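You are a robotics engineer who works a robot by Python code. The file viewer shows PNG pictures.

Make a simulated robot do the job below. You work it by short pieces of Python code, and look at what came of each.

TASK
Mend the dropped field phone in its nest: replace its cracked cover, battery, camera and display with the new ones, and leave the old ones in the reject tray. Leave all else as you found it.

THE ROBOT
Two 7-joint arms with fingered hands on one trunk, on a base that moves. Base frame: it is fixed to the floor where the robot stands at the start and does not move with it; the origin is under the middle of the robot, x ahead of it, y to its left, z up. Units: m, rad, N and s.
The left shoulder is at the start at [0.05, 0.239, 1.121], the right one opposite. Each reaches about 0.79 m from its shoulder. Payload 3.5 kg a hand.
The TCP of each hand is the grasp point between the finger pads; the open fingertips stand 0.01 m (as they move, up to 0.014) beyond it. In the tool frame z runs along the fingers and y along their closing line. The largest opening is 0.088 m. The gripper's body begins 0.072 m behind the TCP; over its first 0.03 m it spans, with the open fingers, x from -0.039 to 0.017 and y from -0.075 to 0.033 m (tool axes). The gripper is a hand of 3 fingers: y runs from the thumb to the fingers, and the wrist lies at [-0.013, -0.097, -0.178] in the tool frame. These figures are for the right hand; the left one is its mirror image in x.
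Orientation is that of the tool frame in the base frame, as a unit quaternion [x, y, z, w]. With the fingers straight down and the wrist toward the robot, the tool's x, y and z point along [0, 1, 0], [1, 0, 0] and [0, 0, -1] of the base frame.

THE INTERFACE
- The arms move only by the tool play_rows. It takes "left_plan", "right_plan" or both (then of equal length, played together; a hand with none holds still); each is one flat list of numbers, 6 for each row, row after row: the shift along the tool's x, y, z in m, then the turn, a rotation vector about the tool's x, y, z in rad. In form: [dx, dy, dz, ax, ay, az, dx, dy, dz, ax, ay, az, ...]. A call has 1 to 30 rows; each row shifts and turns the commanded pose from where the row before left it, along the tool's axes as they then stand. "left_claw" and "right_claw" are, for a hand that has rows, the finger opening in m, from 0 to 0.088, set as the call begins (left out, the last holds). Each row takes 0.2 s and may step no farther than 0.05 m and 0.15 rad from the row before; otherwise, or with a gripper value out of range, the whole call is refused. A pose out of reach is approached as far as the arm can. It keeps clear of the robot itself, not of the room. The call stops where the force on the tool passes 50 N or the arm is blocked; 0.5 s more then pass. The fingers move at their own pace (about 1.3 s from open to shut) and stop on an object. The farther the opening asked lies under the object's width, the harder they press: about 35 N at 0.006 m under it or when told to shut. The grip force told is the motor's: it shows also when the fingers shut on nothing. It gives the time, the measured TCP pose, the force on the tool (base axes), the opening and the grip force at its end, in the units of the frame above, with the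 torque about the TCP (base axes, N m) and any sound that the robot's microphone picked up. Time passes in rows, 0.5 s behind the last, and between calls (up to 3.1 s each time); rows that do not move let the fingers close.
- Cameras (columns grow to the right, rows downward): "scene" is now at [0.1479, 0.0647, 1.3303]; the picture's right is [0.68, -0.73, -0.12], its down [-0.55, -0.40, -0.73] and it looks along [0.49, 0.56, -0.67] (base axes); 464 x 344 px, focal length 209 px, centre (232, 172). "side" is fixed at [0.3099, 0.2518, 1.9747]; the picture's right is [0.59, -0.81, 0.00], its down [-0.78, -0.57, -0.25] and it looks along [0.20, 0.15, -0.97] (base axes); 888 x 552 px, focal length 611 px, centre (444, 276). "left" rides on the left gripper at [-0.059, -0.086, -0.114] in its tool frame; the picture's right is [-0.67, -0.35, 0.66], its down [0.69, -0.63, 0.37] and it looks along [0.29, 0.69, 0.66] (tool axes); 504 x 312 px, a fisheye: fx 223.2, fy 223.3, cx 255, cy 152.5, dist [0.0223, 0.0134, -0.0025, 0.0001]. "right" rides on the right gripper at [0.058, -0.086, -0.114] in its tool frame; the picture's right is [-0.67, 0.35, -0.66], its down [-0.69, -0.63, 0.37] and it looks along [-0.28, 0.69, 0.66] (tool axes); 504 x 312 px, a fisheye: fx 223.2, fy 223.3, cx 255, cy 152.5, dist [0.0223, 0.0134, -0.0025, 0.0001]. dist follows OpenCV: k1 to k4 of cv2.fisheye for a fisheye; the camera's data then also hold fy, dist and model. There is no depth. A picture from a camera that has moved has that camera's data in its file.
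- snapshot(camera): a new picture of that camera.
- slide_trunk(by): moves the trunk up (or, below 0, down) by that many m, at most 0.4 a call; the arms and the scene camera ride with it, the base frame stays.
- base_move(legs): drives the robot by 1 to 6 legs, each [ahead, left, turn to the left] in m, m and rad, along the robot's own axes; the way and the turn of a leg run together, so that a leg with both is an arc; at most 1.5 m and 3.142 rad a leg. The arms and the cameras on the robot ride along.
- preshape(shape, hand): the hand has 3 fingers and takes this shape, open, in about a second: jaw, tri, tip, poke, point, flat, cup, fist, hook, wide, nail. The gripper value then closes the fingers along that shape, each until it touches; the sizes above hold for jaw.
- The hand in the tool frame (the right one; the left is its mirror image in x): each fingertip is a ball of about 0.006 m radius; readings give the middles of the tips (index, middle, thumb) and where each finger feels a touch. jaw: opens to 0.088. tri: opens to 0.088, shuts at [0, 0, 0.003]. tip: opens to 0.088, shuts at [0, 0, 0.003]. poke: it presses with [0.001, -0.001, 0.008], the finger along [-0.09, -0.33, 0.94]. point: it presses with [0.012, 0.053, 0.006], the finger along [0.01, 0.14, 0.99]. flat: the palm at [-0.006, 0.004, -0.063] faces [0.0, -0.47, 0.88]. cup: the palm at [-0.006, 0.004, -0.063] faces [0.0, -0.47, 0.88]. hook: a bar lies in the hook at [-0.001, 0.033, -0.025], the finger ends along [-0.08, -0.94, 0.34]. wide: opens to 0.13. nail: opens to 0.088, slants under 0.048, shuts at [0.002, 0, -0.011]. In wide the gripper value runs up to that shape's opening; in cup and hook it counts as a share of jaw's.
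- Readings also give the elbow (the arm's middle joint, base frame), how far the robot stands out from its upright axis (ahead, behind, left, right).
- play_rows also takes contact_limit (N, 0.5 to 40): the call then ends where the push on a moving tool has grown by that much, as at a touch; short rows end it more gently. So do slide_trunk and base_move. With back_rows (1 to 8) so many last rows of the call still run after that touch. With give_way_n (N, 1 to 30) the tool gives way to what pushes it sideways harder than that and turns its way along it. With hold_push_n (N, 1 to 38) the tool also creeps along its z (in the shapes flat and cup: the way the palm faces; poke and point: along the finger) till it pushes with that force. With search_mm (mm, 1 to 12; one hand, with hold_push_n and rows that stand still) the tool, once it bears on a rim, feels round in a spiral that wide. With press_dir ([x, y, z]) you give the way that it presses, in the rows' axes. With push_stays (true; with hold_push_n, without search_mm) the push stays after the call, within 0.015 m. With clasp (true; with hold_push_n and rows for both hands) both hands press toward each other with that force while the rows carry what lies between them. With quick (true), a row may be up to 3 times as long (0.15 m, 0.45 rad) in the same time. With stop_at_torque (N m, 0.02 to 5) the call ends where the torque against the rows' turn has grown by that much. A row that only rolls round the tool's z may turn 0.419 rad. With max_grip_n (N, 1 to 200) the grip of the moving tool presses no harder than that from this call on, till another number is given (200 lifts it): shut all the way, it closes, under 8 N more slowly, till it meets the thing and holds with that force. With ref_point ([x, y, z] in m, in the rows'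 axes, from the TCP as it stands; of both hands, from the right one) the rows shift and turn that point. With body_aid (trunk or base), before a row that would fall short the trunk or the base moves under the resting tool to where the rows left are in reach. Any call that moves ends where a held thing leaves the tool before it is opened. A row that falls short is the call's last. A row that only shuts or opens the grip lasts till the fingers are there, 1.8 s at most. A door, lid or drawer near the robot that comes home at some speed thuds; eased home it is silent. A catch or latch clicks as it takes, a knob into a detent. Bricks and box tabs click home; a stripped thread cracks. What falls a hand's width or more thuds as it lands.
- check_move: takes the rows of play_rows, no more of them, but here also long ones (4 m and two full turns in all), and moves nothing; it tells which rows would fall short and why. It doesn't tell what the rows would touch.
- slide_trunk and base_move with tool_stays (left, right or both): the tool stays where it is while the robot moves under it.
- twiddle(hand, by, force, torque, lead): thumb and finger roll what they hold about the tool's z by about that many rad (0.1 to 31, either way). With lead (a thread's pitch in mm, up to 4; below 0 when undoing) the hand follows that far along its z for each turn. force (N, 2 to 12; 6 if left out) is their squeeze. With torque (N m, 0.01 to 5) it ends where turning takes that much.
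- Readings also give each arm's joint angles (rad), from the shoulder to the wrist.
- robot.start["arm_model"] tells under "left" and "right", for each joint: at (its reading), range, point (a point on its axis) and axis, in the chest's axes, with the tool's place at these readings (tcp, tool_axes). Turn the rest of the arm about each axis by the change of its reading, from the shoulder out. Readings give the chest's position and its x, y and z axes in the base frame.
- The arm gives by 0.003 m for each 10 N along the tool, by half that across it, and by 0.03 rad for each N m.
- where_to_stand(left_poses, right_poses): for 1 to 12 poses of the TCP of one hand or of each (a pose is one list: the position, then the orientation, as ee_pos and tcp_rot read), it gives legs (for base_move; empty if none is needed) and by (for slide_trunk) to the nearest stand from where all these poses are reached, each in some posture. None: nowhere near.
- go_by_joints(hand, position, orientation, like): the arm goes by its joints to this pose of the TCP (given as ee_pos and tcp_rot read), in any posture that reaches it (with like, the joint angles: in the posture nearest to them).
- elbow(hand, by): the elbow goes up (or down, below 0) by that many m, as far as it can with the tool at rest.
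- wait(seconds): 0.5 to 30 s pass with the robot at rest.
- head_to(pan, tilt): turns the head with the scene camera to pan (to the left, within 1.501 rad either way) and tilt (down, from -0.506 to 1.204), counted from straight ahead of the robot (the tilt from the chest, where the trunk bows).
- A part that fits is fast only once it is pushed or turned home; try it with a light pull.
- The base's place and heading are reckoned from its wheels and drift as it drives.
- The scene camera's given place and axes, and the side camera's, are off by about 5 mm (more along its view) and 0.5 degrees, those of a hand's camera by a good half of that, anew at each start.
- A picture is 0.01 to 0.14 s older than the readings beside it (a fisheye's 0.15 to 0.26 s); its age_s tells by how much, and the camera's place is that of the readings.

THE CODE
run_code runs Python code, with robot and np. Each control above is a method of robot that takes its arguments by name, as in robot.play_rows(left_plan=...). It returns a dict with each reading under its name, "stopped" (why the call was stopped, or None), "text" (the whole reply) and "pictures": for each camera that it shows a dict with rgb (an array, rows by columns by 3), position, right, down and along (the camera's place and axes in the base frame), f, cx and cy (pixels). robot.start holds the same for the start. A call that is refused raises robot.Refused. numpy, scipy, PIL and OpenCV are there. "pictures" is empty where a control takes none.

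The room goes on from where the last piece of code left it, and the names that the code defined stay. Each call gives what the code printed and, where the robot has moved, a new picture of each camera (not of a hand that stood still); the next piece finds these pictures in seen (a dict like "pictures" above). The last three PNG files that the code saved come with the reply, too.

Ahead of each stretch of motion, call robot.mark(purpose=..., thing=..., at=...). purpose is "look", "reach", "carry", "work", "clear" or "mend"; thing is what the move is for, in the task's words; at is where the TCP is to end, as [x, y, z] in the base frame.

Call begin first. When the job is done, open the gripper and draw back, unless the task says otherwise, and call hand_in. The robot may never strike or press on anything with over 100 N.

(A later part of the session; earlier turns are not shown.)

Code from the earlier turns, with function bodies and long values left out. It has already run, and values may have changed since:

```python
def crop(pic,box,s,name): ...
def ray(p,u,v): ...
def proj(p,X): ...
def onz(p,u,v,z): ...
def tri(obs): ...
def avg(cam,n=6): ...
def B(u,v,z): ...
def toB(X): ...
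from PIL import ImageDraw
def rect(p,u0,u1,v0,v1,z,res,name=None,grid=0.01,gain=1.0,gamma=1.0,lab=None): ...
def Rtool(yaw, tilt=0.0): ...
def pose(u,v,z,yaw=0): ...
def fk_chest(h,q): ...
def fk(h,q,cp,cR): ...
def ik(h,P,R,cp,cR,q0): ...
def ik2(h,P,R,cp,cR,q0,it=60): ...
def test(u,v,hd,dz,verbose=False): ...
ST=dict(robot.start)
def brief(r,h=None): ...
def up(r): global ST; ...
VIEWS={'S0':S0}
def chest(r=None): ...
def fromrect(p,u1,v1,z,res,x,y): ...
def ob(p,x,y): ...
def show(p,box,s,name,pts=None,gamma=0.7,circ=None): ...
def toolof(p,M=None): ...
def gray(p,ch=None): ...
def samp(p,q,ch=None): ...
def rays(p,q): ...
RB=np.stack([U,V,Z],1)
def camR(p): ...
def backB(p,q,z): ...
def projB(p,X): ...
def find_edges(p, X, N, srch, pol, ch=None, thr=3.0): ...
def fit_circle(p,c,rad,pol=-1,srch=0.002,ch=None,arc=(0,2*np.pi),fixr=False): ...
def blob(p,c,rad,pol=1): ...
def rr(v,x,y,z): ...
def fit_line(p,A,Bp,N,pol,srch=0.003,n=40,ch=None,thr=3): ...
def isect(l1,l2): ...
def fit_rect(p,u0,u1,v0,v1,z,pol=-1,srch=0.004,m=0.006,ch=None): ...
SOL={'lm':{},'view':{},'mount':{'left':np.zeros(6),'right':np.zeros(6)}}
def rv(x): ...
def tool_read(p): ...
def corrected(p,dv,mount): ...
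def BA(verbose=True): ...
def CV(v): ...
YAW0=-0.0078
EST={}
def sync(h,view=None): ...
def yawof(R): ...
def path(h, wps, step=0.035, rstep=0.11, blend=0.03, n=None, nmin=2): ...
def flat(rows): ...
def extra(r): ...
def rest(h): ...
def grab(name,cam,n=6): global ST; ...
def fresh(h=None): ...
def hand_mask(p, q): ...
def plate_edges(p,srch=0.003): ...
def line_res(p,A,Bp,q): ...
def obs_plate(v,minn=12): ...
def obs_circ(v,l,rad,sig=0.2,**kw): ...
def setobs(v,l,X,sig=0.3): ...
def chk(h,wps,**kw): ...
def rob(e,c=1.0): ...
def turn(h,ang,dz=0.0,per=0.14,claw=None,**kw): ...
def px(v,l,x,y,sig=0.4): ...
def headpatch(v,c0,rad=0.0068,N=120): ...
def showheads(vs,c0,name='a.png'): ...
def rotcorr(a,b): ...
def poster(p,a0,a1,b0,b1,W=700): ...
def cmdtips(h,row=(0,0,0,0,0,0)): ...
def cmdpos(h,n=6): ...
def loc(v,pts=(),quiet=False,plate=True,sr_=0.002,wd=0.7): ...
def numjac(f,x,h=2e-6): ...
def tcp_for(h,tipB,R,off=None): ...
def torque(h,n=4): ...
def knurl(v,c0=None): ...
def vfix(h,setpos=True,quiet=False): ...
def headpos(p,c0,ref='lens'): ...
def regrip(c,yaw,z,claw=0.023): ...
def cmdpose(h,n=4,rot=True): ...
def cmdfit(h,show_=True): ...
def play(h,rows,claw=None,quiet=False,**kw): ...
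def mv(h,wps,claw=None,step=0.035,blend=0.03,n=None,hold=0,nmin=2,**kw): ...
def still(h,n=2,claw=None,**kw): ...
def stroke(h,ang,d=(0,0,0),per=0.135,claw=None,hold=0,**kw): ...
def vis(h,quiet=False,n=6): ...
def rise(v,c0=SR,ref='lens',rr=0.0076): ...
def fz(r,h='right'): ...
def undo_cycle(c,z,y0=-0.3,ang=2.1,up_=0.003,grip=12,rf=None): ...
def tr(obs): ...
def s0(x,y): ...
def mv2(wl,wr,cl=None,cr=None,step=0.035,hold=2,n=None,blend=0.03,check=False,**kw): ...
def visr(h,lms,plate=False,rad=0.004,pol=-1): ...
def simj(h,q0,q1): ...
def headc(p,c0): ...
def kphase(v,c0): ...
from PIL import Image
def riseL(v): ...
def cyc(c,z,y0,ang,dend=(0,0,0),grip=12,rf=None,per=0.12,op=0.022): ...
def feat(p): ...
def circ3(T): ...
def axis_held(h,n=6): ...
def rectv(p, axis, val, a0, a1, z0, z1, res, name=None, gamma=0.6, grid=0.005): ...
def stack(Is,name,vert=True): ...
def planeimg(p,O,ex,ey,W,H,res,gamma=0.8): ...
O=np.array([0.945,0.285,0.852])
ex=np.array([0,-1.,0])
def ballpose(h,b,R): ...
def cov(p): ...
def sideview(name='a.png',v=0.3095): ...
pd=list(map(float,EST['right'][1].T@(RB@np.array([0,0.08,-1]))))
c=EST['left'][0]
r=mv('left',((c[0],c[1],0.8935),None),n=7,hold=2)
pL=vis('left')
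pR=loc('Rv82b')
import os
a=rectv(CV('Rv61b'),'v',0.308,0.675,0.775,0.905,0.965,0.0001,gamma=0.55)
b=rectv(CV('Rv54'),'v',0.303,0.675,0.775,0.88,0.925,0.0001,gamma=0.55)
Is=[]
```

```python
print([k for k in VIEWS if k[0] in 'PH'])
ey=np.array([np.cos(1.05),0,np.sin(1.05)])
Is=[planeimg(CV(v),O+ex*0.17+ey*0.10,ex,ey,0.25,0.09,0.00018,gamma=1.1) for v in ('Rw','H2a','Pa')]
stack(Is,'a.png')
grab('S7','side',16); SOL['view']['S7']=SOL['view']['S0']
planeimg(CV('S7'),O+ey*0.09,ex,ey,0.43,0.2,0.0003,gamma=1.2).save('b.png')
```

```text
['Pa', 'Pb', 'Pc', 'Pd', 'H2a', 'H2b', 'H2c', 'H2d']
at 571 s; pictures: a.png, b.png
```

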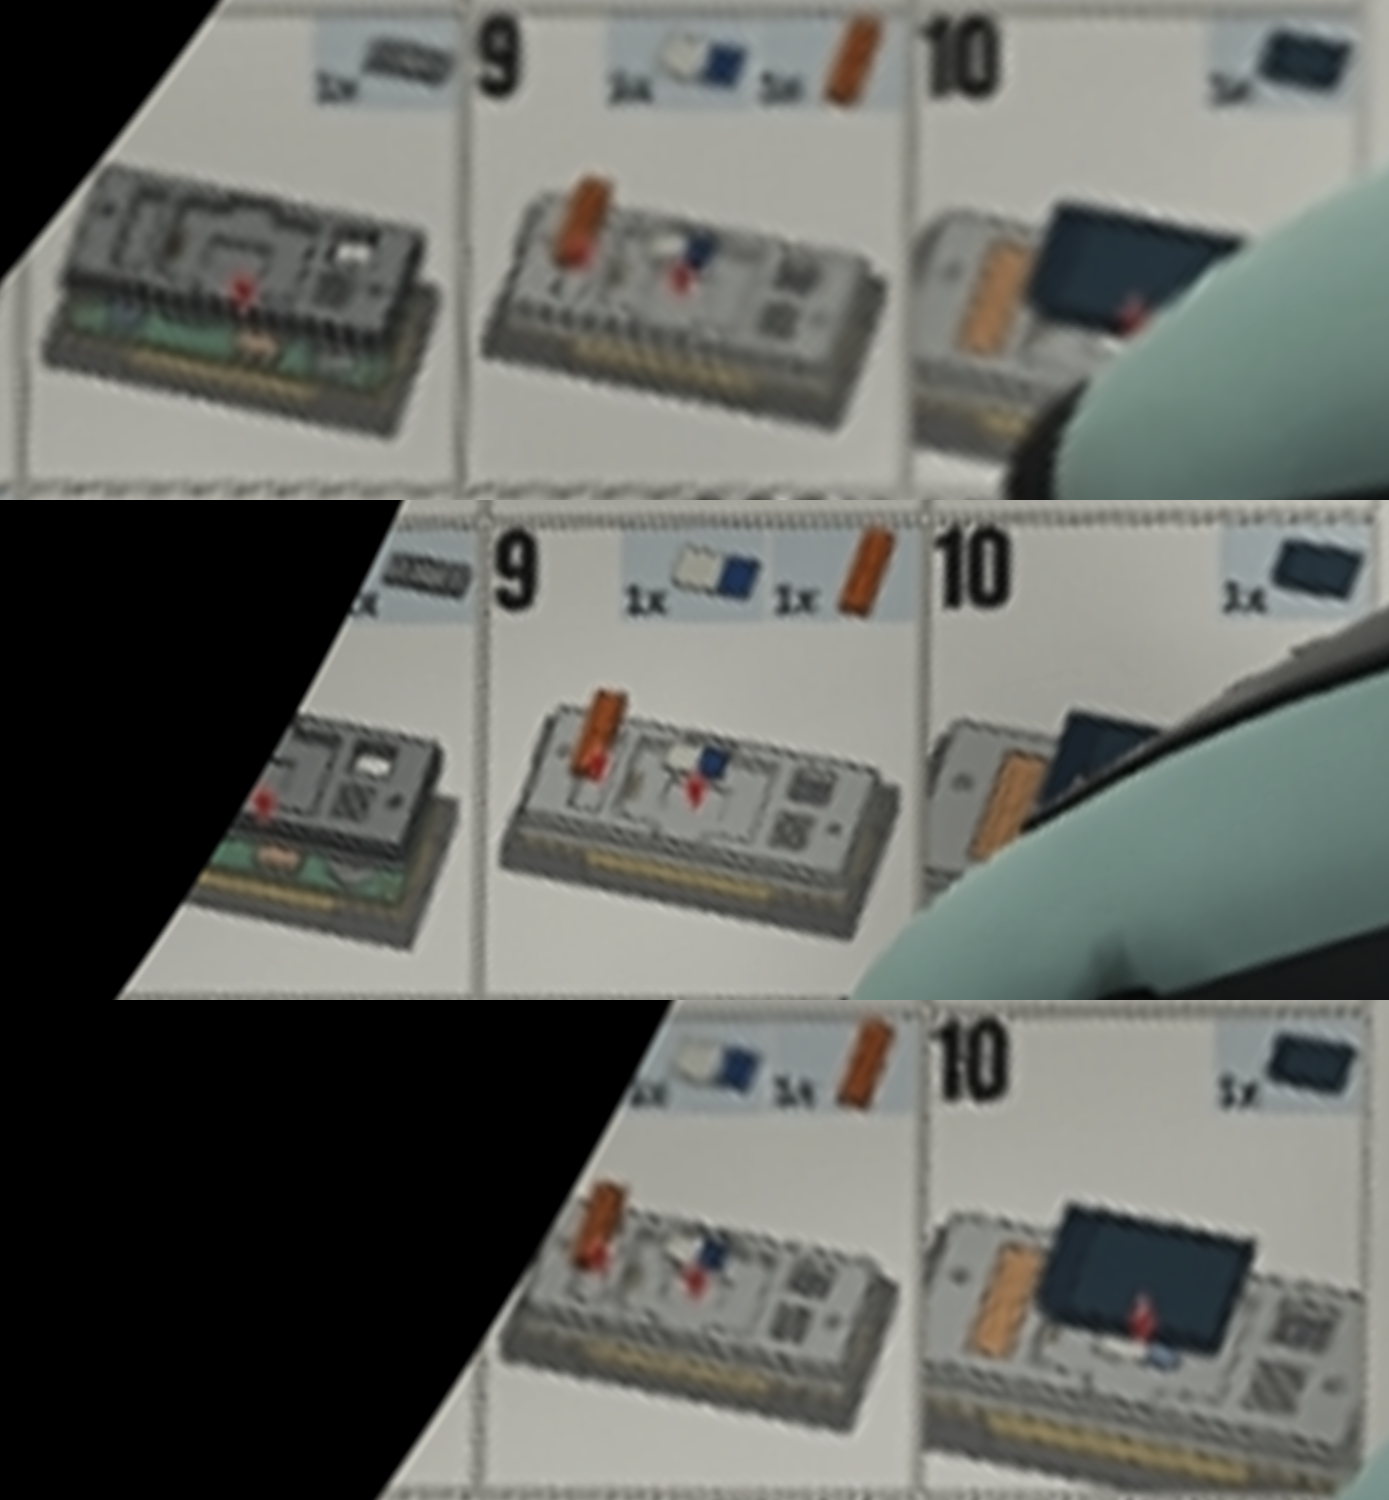

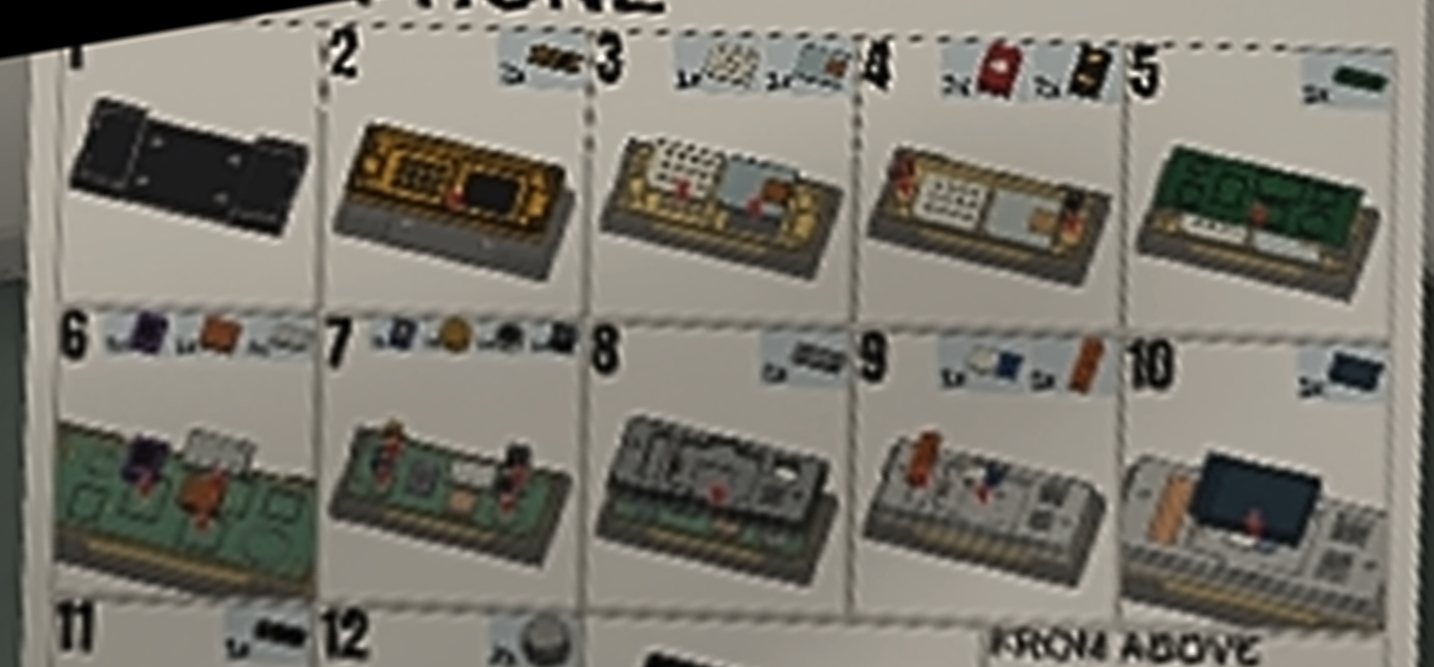

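```python
robot.mark(purpose='mend',thing='old battery (nails slipped)',at=list(map(float,B(0.7245,0.3095,0.903))))
cmdfit('left')
r=mv('left',((0.7238,0.3100,0.912),Rtool(YAW0)),n=2)
r=up(robot.preshape(shape='tip',hand='left')); cmdfit('left')
r=still('left',5,claw=0.031)
pL=vis('left'); print(ST['left_fingertips'],toB(ST['right_wrist_force'])); pR=vis('right')
I=rectv(pR,'v',0.3095,0.675,0.775,0.885,0.945,0.0001,gamma=0.55); d=ImageDraw.Draw(I)
for t in np.array(ST['left_fingertips'])[[0,2]]:
    X=toB(pL['tp']+pL['tR']@t); x=(0.775-X[0])/0.0001; y=(0.945-X[2])/0.0001; d.ellipse([x-60,y-60,x+60,y+60],outline=(255,0,0)); print(X)
I.save('a.png'); rect(pL,0.69,0.76,0.26,0.35,0.8945,0.0001,'b.png',gamma=0.55)
```

```text
cmd left [0.7242 0.3104 0.8917] yaw -0.0095 z [ 0.0025 -0.0019 -1.    ] rms 0.25
t=572.2 l B=[0.7222 0.309  0.9113] w=0.0247 gf=0.1 F=[-0.3  0.3  0. ] T=[-0.03  0.    0.02]
 cmd left [0.7239 0.31   0.912 ] yaw -0.0077 z [ 0.0002 -0.0001 -1.    ] rms 0.31
t=576.4 l B=[0.7224 0.3092 0.9112] w=0.0291 gf=0.0 F=[ 0.1 -0.1 -0.4] T=[-0.01 -0.02 -0.04] meanF=[-0.2 -0.1  0.1]
Lv83 n [39, 15, 39, 15] res [0.0, 0.11, -0.05, 0.02] dv [1.47 0.3  0.77] [ 0.4  1.2 -0.4] TCP [0.7235 0.309  0.9119] yaw -0.0106 z [-0.0003 -0.0022 -1.0001]
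   err vs cmd [-0.4 -1.  -0.1]
[[-0.0002, 0.0222, 0.0038], [0.0068, -0.0033, -0.04], [0.0001, -0.0216, 0.0027]] [-0.0964  1.2493 23.2   ]
Rv84 n [50, 0, 27, 23] res [-0.03, 0.06, -0.02] dv [-0.21  0.32 -0.04] [-1.2 -0.8 -3.2] TCP [0.7365 0.2212 0.8897] yaw 1.5549 z [-0.0046  0.1695 -0.9855]
   err vs cmd [-0.2  2.6  9.3]
[0.7457 0.3086 0.9081]
[0.7019 0.3093 0.9092]
at 576 s; pictures: scene, right, left, side, a.png, b.png
```

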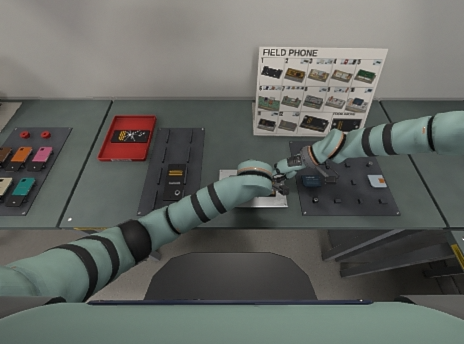

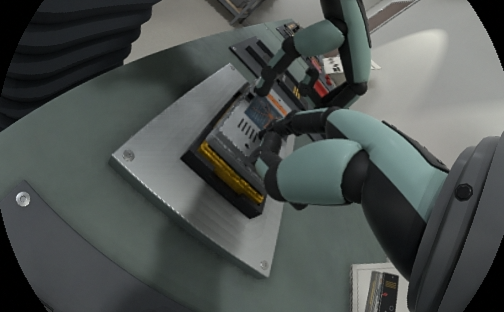

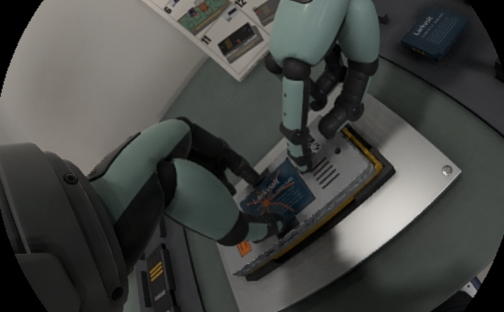

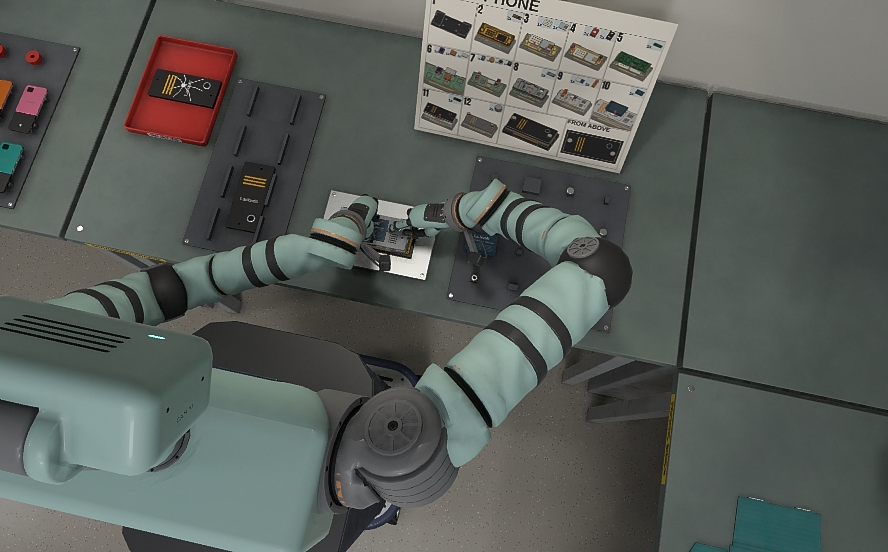

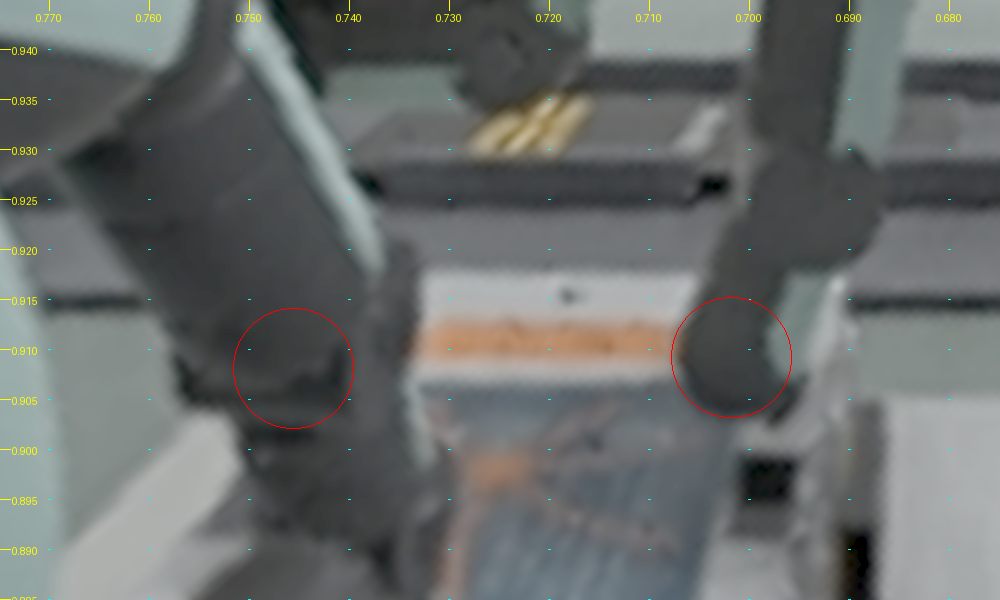

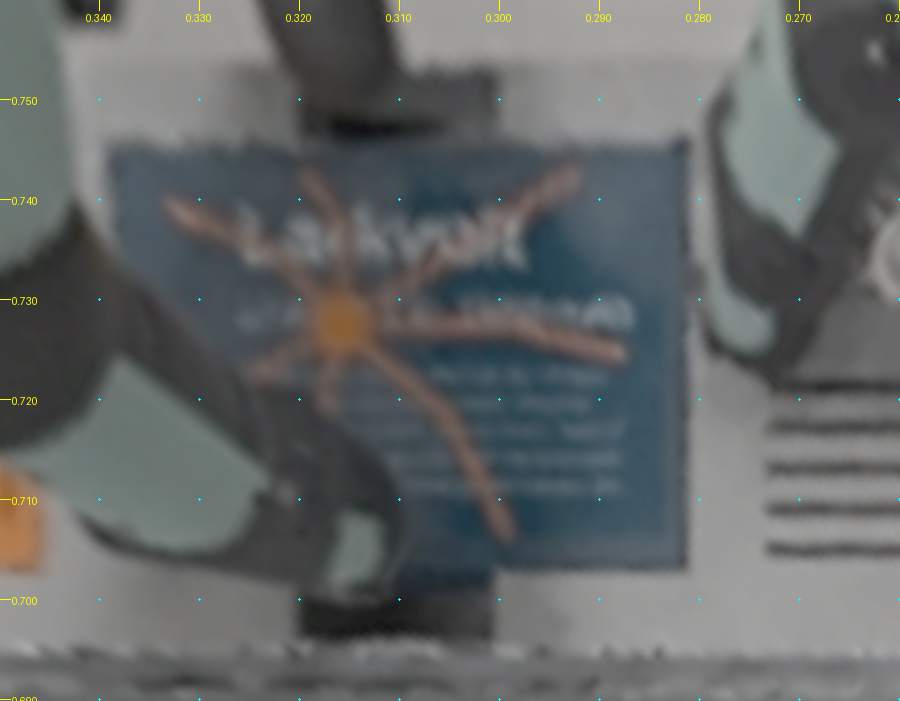

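```python
def tv(name='a.png'):
    global pL,pR
    pL=vis('left'); pR=vis('right')
    T=[toB(pL['tp']+pL['tR']@np.array(t)) for t in ST['left_touch'] if t is not None] if ST.get('left_touch') else None
    print('touch',T,'rightF',toB(ST['right_wrist_force']))
    I=rectv(pR,'v',0.3100,0.675,0.745,0.880,0.925,0.0001,gamma=0.55); d=ImageDraw.Draw(I)
    for t in np.array(ST['left_fingertips'])[[0,2]]:
        X=toB(pL['tp']+pL['tR']@t); x=(0.745-X[0])/0.0001; y=(0.925-X[2])/0.0001; d.ellipse([x-60,y-60,x+60,y+60],outline=(255,0,0)); print(X)
    J=rect(pL,0.69,0.76,0.27,0.34,0.8945,0.0001,None,gamma=0.55); stack([I,J],name,vert=False)
r=mv('left',(EST['left'][0]+[0.0008,0.0011,-0.008],None),n=3)
r=still('left',5,hold_push_n=5,push_stays=True); tv('a.png')
robot.mark(purpose='work',thing='pinch the old battery',at=list(map(float,B(0.7245,0.310,0.903))))
r=still('left',6,claw=0.008,max_grip_n=7,hold_push_n=4,push_stays=True); tv('b.png')
```

```text
t=577.3 l B=[0.7247 0.3105 0.9035] w=0.0291 gf=0.1 F=[-0.6 -0.8  1. ] T=[ 0.03  0.01 -0.01]
    left_touch: [-, -, [-0.0003, -0.0219, 0.0092]] tips [[-0.0002, 0.0222, 0.0038], [0.0068, -0.0033, -0.04], [0.0001, -0.0216, 0.0027]]
t=578.8 l B=[0.7245 0.3099 0.9016] w=0.0308 gf=0.0 F=[0.2 0.5 5.7] T=[-0.02  0.04  0.01] meanF=[0.3 0.  4.2]
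    left_touch: [[0.0001, 0.0198, 0.0078], -, [-0.0006, -0.0218, 0.0083]] tips [[0.0003, 0.0215, 0.0025], [0.0068, -0.0033, -0.04], [-0.0004, -0.0224, 0.0015]]
 cmd left [0.7243 0.3112 0.9011] yaw -0.0080 z [-0. -0. -1.] rms 0.25
Lv85 n [37, 16, 40, 15] res [-0.02, -0.01, 0.01, 0.03] dv [0.96 0.2  1.29] [ 0.4  1.  -1.2] TCP [0.7259 0.3108 0.9029] yaw -0.0101 z [-0.0022 -0.0025 -1.    ]
   err vs cmd [ 1.6 -0.4  1.7]
Rv86 n [50, 0, 27, 20] res [-0.04, 0.01, -0.02] dv [0.94 0.43 0.23] [-0.5 -1.5 -2.7] TCP [0.736  0.2208 0.8896] yaw 1.5552 z [-0.0029  0.1695 -0.9856]
   err vs cmd [-0.7  2.1  9.2]
touch [array([0.7457, 0.3107, 0.895 ]), array([0.7041, 0.3104, 0.8946])] rightF [-0.6702 -0.0277 22.2   ]
[0.7474 0.3109 0.9003]
[0.7035 0.3106 0.9014]
t=580.3 l B=[0.7242 0.3105 0.9018] w=0.0266 gf=7.4 F=[1.4 1.4 5.1] T=[ 0.02 -0.06  0.02] meanF=[0.4 0.5 4.1]
    left_touch: [[0.0016, 0.0198, 0.0089], -, [0.0032, -0.022, 0.0094]] tips [[0.0, 0.0187, 0.0041], [0.0071, -0.0029, -0.047], [-0.0002, -0.0199, 0.0022]]
 cmd left [0.7243 0.3109 0.9012] yaw -0.0078 z [-0.0002  0.0001 -1.    ] rms 0.24
Lv87 n [37, 18, 39, 15] res [-0.04, 0.02, -0.01, 0.07] dv [1.61 0.56 0.35] [ 0.6  1.4 -0.3] TCP [0.7261 0.3113 0.9031] yaw -0.0101 z [ 0.0031 -0.0018 -0.9999]
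   err vs cmd [1.8 0.4 1.9]
Rv88 n [50, 0, 27, 20] res [-0.02, 0.07, -0.01] dv [0.41 0.94 0.28] [-0.8 -0.6 -2.3] TCP [0.7363 0.221  0.8898] yaw 1.5550 z [-0.0048  0.168  -0.9858]
   err vs cmd [-0.4  2.3  9.4]
touch [array([0.7459, 0.3127, 0.8942]), array([0.7041, 0.3147, 0.8936])] rightF [ 0.1957  0.6795 22.5   ]
[0.7448 0.3111 0.899 ]
[0.7062 0.3113 0.9008]
at 580 s; pictures: scene, left, side, a.png, b.png
```

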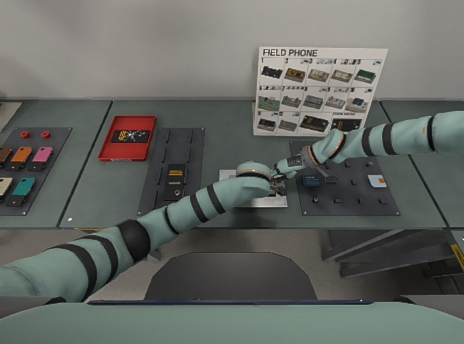

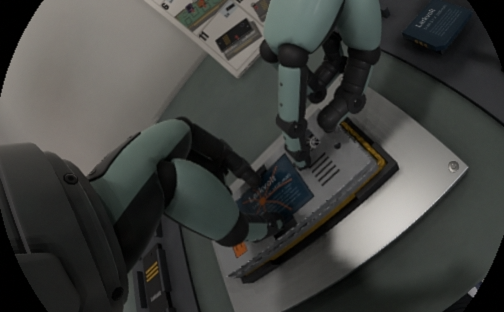

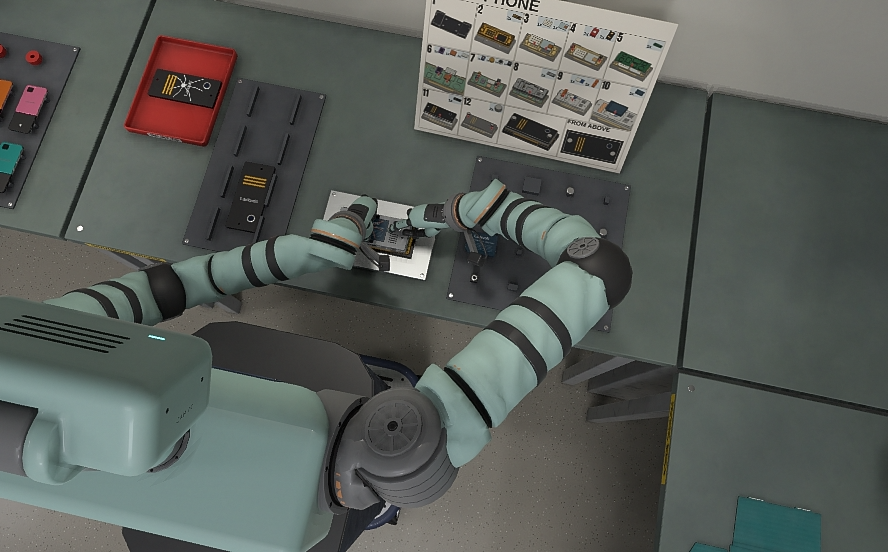

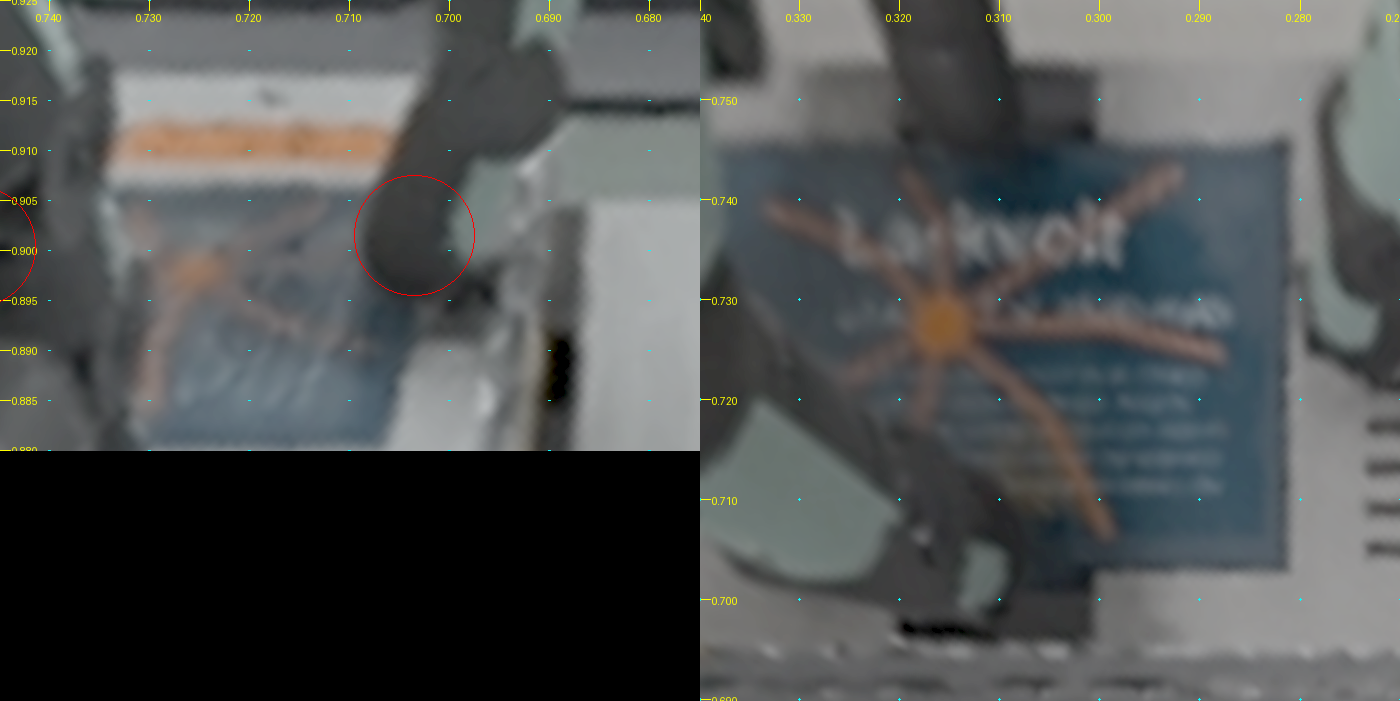

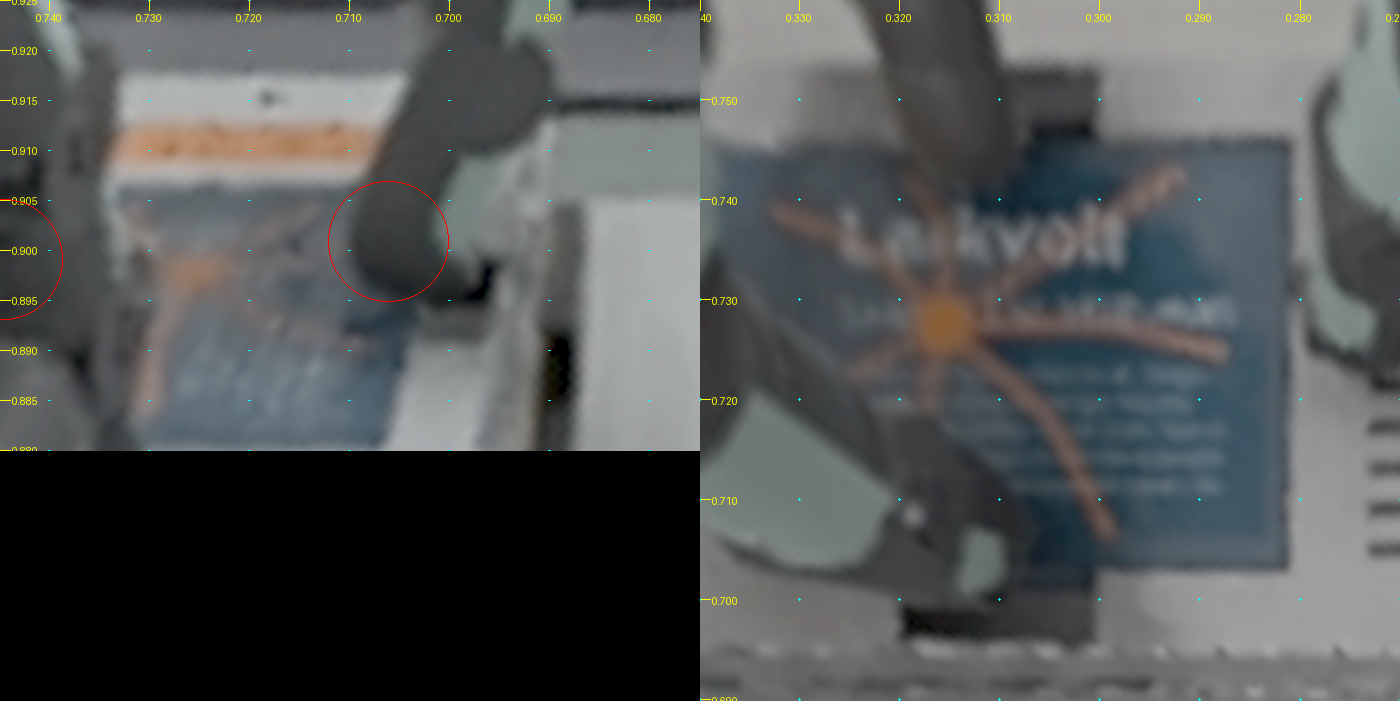

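```python
cmdfit('right')
r=still('right',5,hold_push_n=29,press_dir=pd,push_stays=True)
r=still('left',4,hold_push_n=12,push_stays=True)
r=still('left',3,claw=0.008,max_grip_n=20,hold_push_n=12,push_stays=True); tv('a.png')
```

```text
cmd right [0.7365 0.2188 0.8797] yaw 1.5635 z [ 0.001   0.1284 -0.9917] rms 0.28
t=581.8 r B=[0.7359 0.2208 0.8889] w=0.0001 gf=0.0 F=[ 0.5 -3.  27.3] T=[1.55 0.36 0.01] meanF=[ 0.6 -1.8 26.7]
    right_touch: [[0.0129, 0.0546, 0.0027], -, -] tips [[0.0124, 0.0532, -0.0005], [-0.0076, -0.0062, -0.0482], [0.0153, 0.0258, -0.0219]]
 cmd right [0.7366 0.2192 0.8756] yaw 1.5634 z [ 0.0014  0.1284 -0.9917] rms 0.22
t=583.0 l B=[0.7241 0.3101 0.9016] w=0.0269 gf=6.5 F=[ 0.8  2.4 12.2] T=[ 0.02 -0.06  0.04] meanF=[ 0.8  2.  10.3]
    left_touch: [[0.003, 0.0194, 0.0087], -, [0.0032, -0.021, 0.0087]] tips [[-0.0009, 0.0197, 0.0029], [0.0069, -0.0024, -0.0488], [-0.0014, -0.0198, 0.0026]]
 cmd left [0.7243 0.311  0.8978] yaw -0.0079 z [ 0.0001  0.0002 -1.    ] rms 0.27
t=584.1 l B=[0.7244 0.3088 0.9013] w=0.0228 gf=20.0 F=[ 2.9 -2.4 11.4] T=[-0.04 -0.15 -0.11] meanF=[ 1.7  2.  12.3]
    left_touch: [[0.0034, 0.0203, 0.0095], -, [0.0062, -0.0222, 0.009]] tips [[-0.0009, 0.0197, 0.0029], [0.0069, -0.0024, -0.0488], [0.0013, -0.0194, 0.0023]]
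 cmd left [0.7243 0.311  0.898 ] yaw -0.0078 z [ 0.0001  0.     -1.    ] rms 0.22
Lv89 n [37, 15, 39, 16] res [-0.02, 0.05, -0.09, 0.01] dv [ 1.56 -0.29  0.14] [0.1 1.5 1.1] TCP [0.7259 0.3088 0.903 ] yaw -0.0123 z [ 0.0069 -0.0059 -0.9999]
   err vs cmd [ 1.6 -2.2  4.9]
Rv90 n [50, 0, 27, 26] res [-0.03, -0.0, 0.04] dv [ 0.02 -0.14  0.67] [ 0.3 -0.8 -3.2] TCP [0.7367 0.2201 0.889 ] yaw 1.5571 z [-0.0047  0.1785 -0.9839]
   err vs cmd [ 0.1  0.9 13.4]
touch [array([0.7463, 0.3118, 0.8936]), array([0.7038, 0.3152, 0.8938])] rightF [-0.2582 -3.5019 27.2   ]
[0.7456 0.3076 0.9002]
[0.7065 0.3103 0.9005]
at 584 s; pictures: scene, right, left, side, a.png
```

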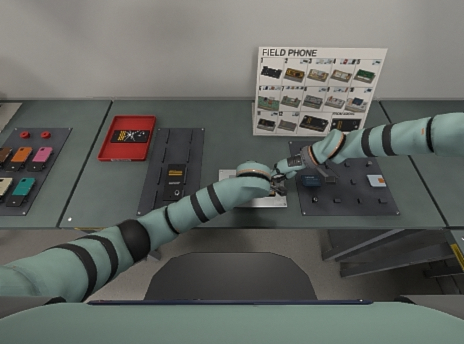

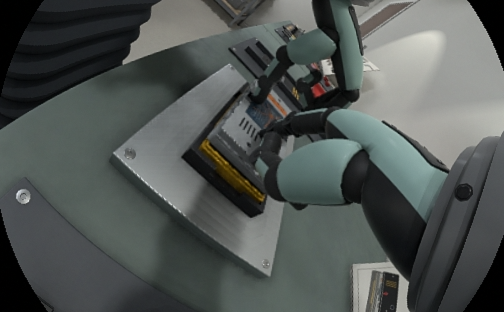

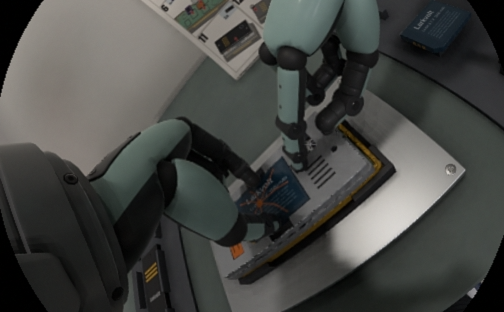

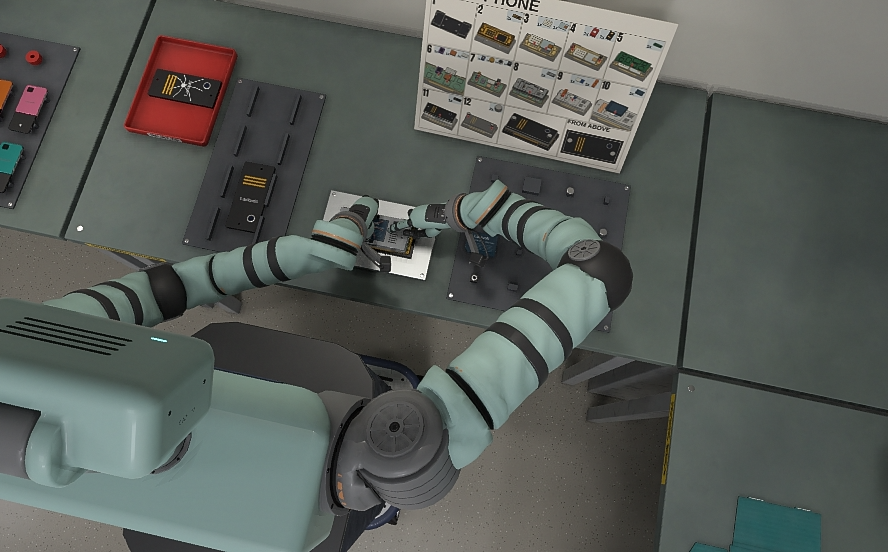

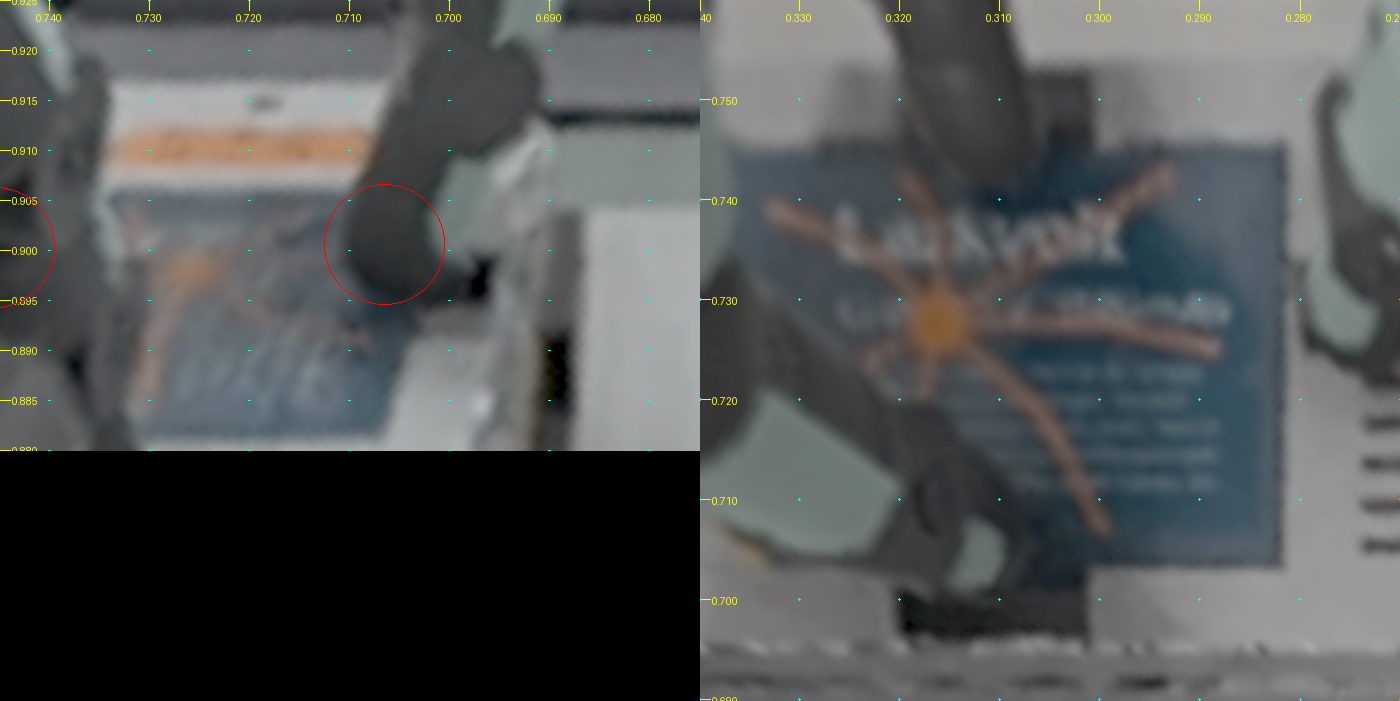

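```python
c=EST['left'][0]
robot.mark(purpose='work',thing='pull the old battery out',at=list(map(float,B(0.7245,0.310,0.909))))
r=mv('left',((c[0]+0.0004,c[1]+0.0002,0.9085),None),n=3,hold=2); tv('a.png')
```

```text
t=585.4 l B=[0.7259 0.3121 0.9073] w=0.0104 gf=19.9 F=[-0.2 -0.2  0.1] T=[ 0.01 -0.03  0.01] meanF=[ 0.1 -0.2  1.4]
  > stopped in row 5 (left hand): the held thing left the tool; the commanded pose is now the measured one
 cmd left [0.7248 0.3119 0.9083] yaw -0.0093 z [ 0.0037 -0.0026 -1.    ] rms 0.27
Lv91 n [38, 16, 38, 15] res [0.0, 0.04, -0.05, 0.03] dv [ 0.24 -0.2   0.84] [ 0.3  1.7 -0.4] TCP [0.7256 0.3115 0.9086] yaw -0.0112 z [-0.0002 -0.0024 -1.0001]
   err vs cmd [ 0.7 -0.4  0.3]
Rv92 n [50, 0, 27, 25] res [-0.02, 0.06, -0.05] dv [ 0.35  0.66 -0.16] [-1.5 -0.5 -2.8] TCP [0.7369 0.2212 0.888 ] yaw 1.5554 z [-0.0079  0.1793 -0.9838]
   err vs cmd [ 0.4  2.  12.4]
touch None rightF [ 0.4889 -2.0835 27.7   ]
[0.7283 0.3095 0.9087]
[0.7229 0.3112 0.9095]
at 585 s; pictures: scene, left, side, a.png
```

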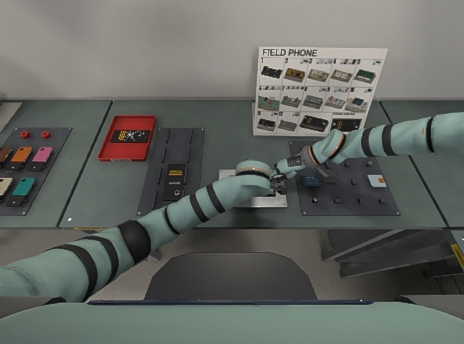

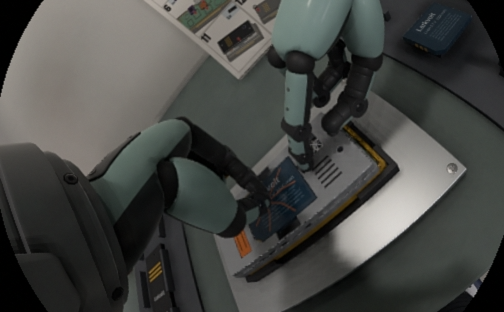

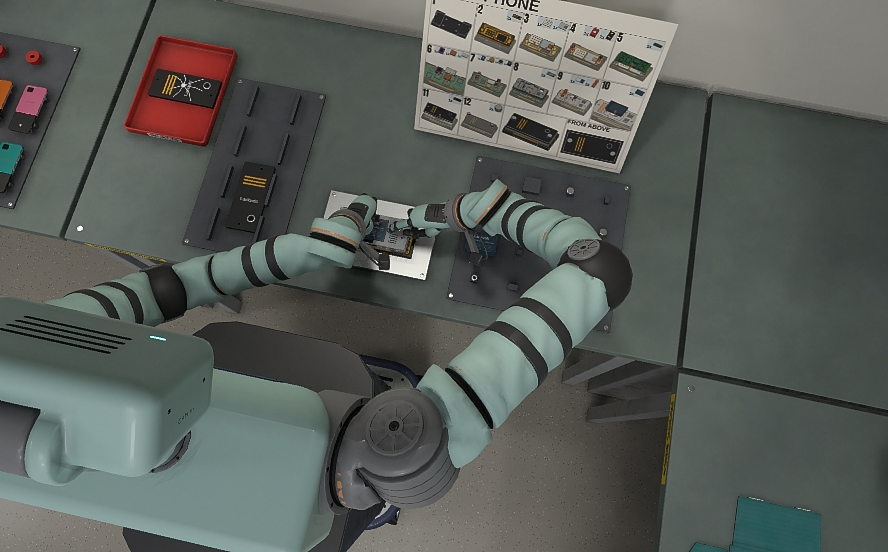

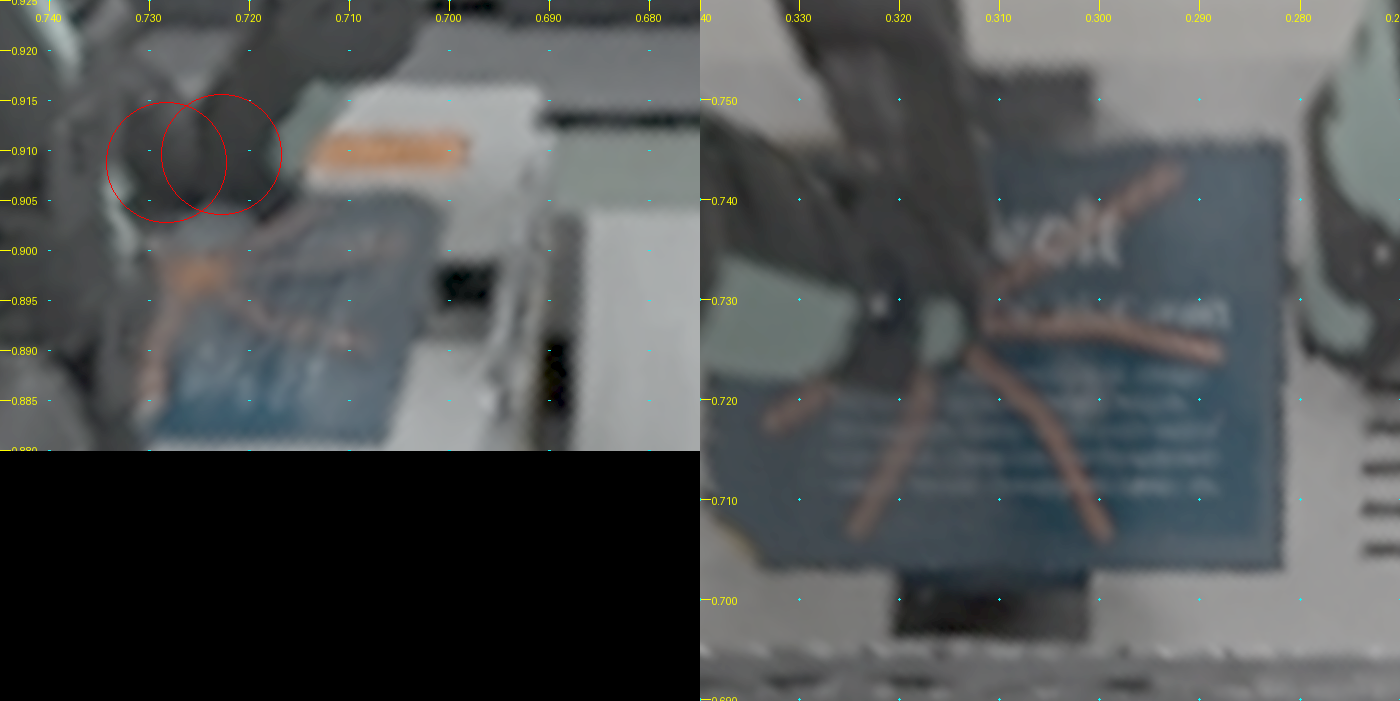

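```python
def Rroll(yaw,phi,tilt=0.0): return Rtool(yaw,tilt)@rv([0,phi,0])
RL=Rroll(YAW0,-0.44); print(toB(RL[:,2]))
def tipc(b,R,off=(0,0,0.003)): return np.array(b)-toB(R@np.array(off))
robot.mark(purpose='mend',thing='old battery (nails slipped)',at=list(map(float,RB@tipc((0.7243,0.3108,0.900),RL))))
w=[(tipc((0.7238,0.3108,0.9075),RL),RL)]
chk('left',w)
r=mv('left',w,claw=0.031,hold=3); tv('a.png')
```

```text
[-0.0033 -0.4259 -0.9048]
every row is in reach
left fingertips at the last pose, as now bent (base frame): [[0.536, 0.581, 0.911], [0.52, 0.605, 0.952], [0.529, 0.581, 0.911]]
t=587.4 l B=[0.7227 0.3133 0.91  ] w=0.0298 gf=0.1 F=[-0.7  0.2  0.5] T=[-0.03  0.01  0.  ] meanF=[-0.2 -0.2 -0.3]
Lv93 n [33, 13, 41, 21] res [-0.02, 0.06, -0.05, 0.04] dv [ 2.04 -1.13  0.7 ] [-0.5  1.   0.5] TCP [0.7248 0.3119 0.9107] yaw -0.0088 z [-0.0054 -0.4251 -0.9051]
   err vs cmd [ 0.9 -0.2  0.5]
Rv94 n [50, 0, 27, 33] res [-0.03, -0.01, -0.0] dv [ 0.72  0.11 -0.27] [-0.9 -2.1 -1.3] TCP [0.7362 0.2213 0.8887] yaw 1.5575 z [-0.0049  0.1839 -0.9829]
   err vs cmd [-0.4  2.1 13.1]
touch None rightF [-0.6415 -2.8911 29.5   ]
[0.7455 0.309  0.9085]
[0.7028 0.3106 0.9084]
at 587 s; pictures: scene, left, side, a.png
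```

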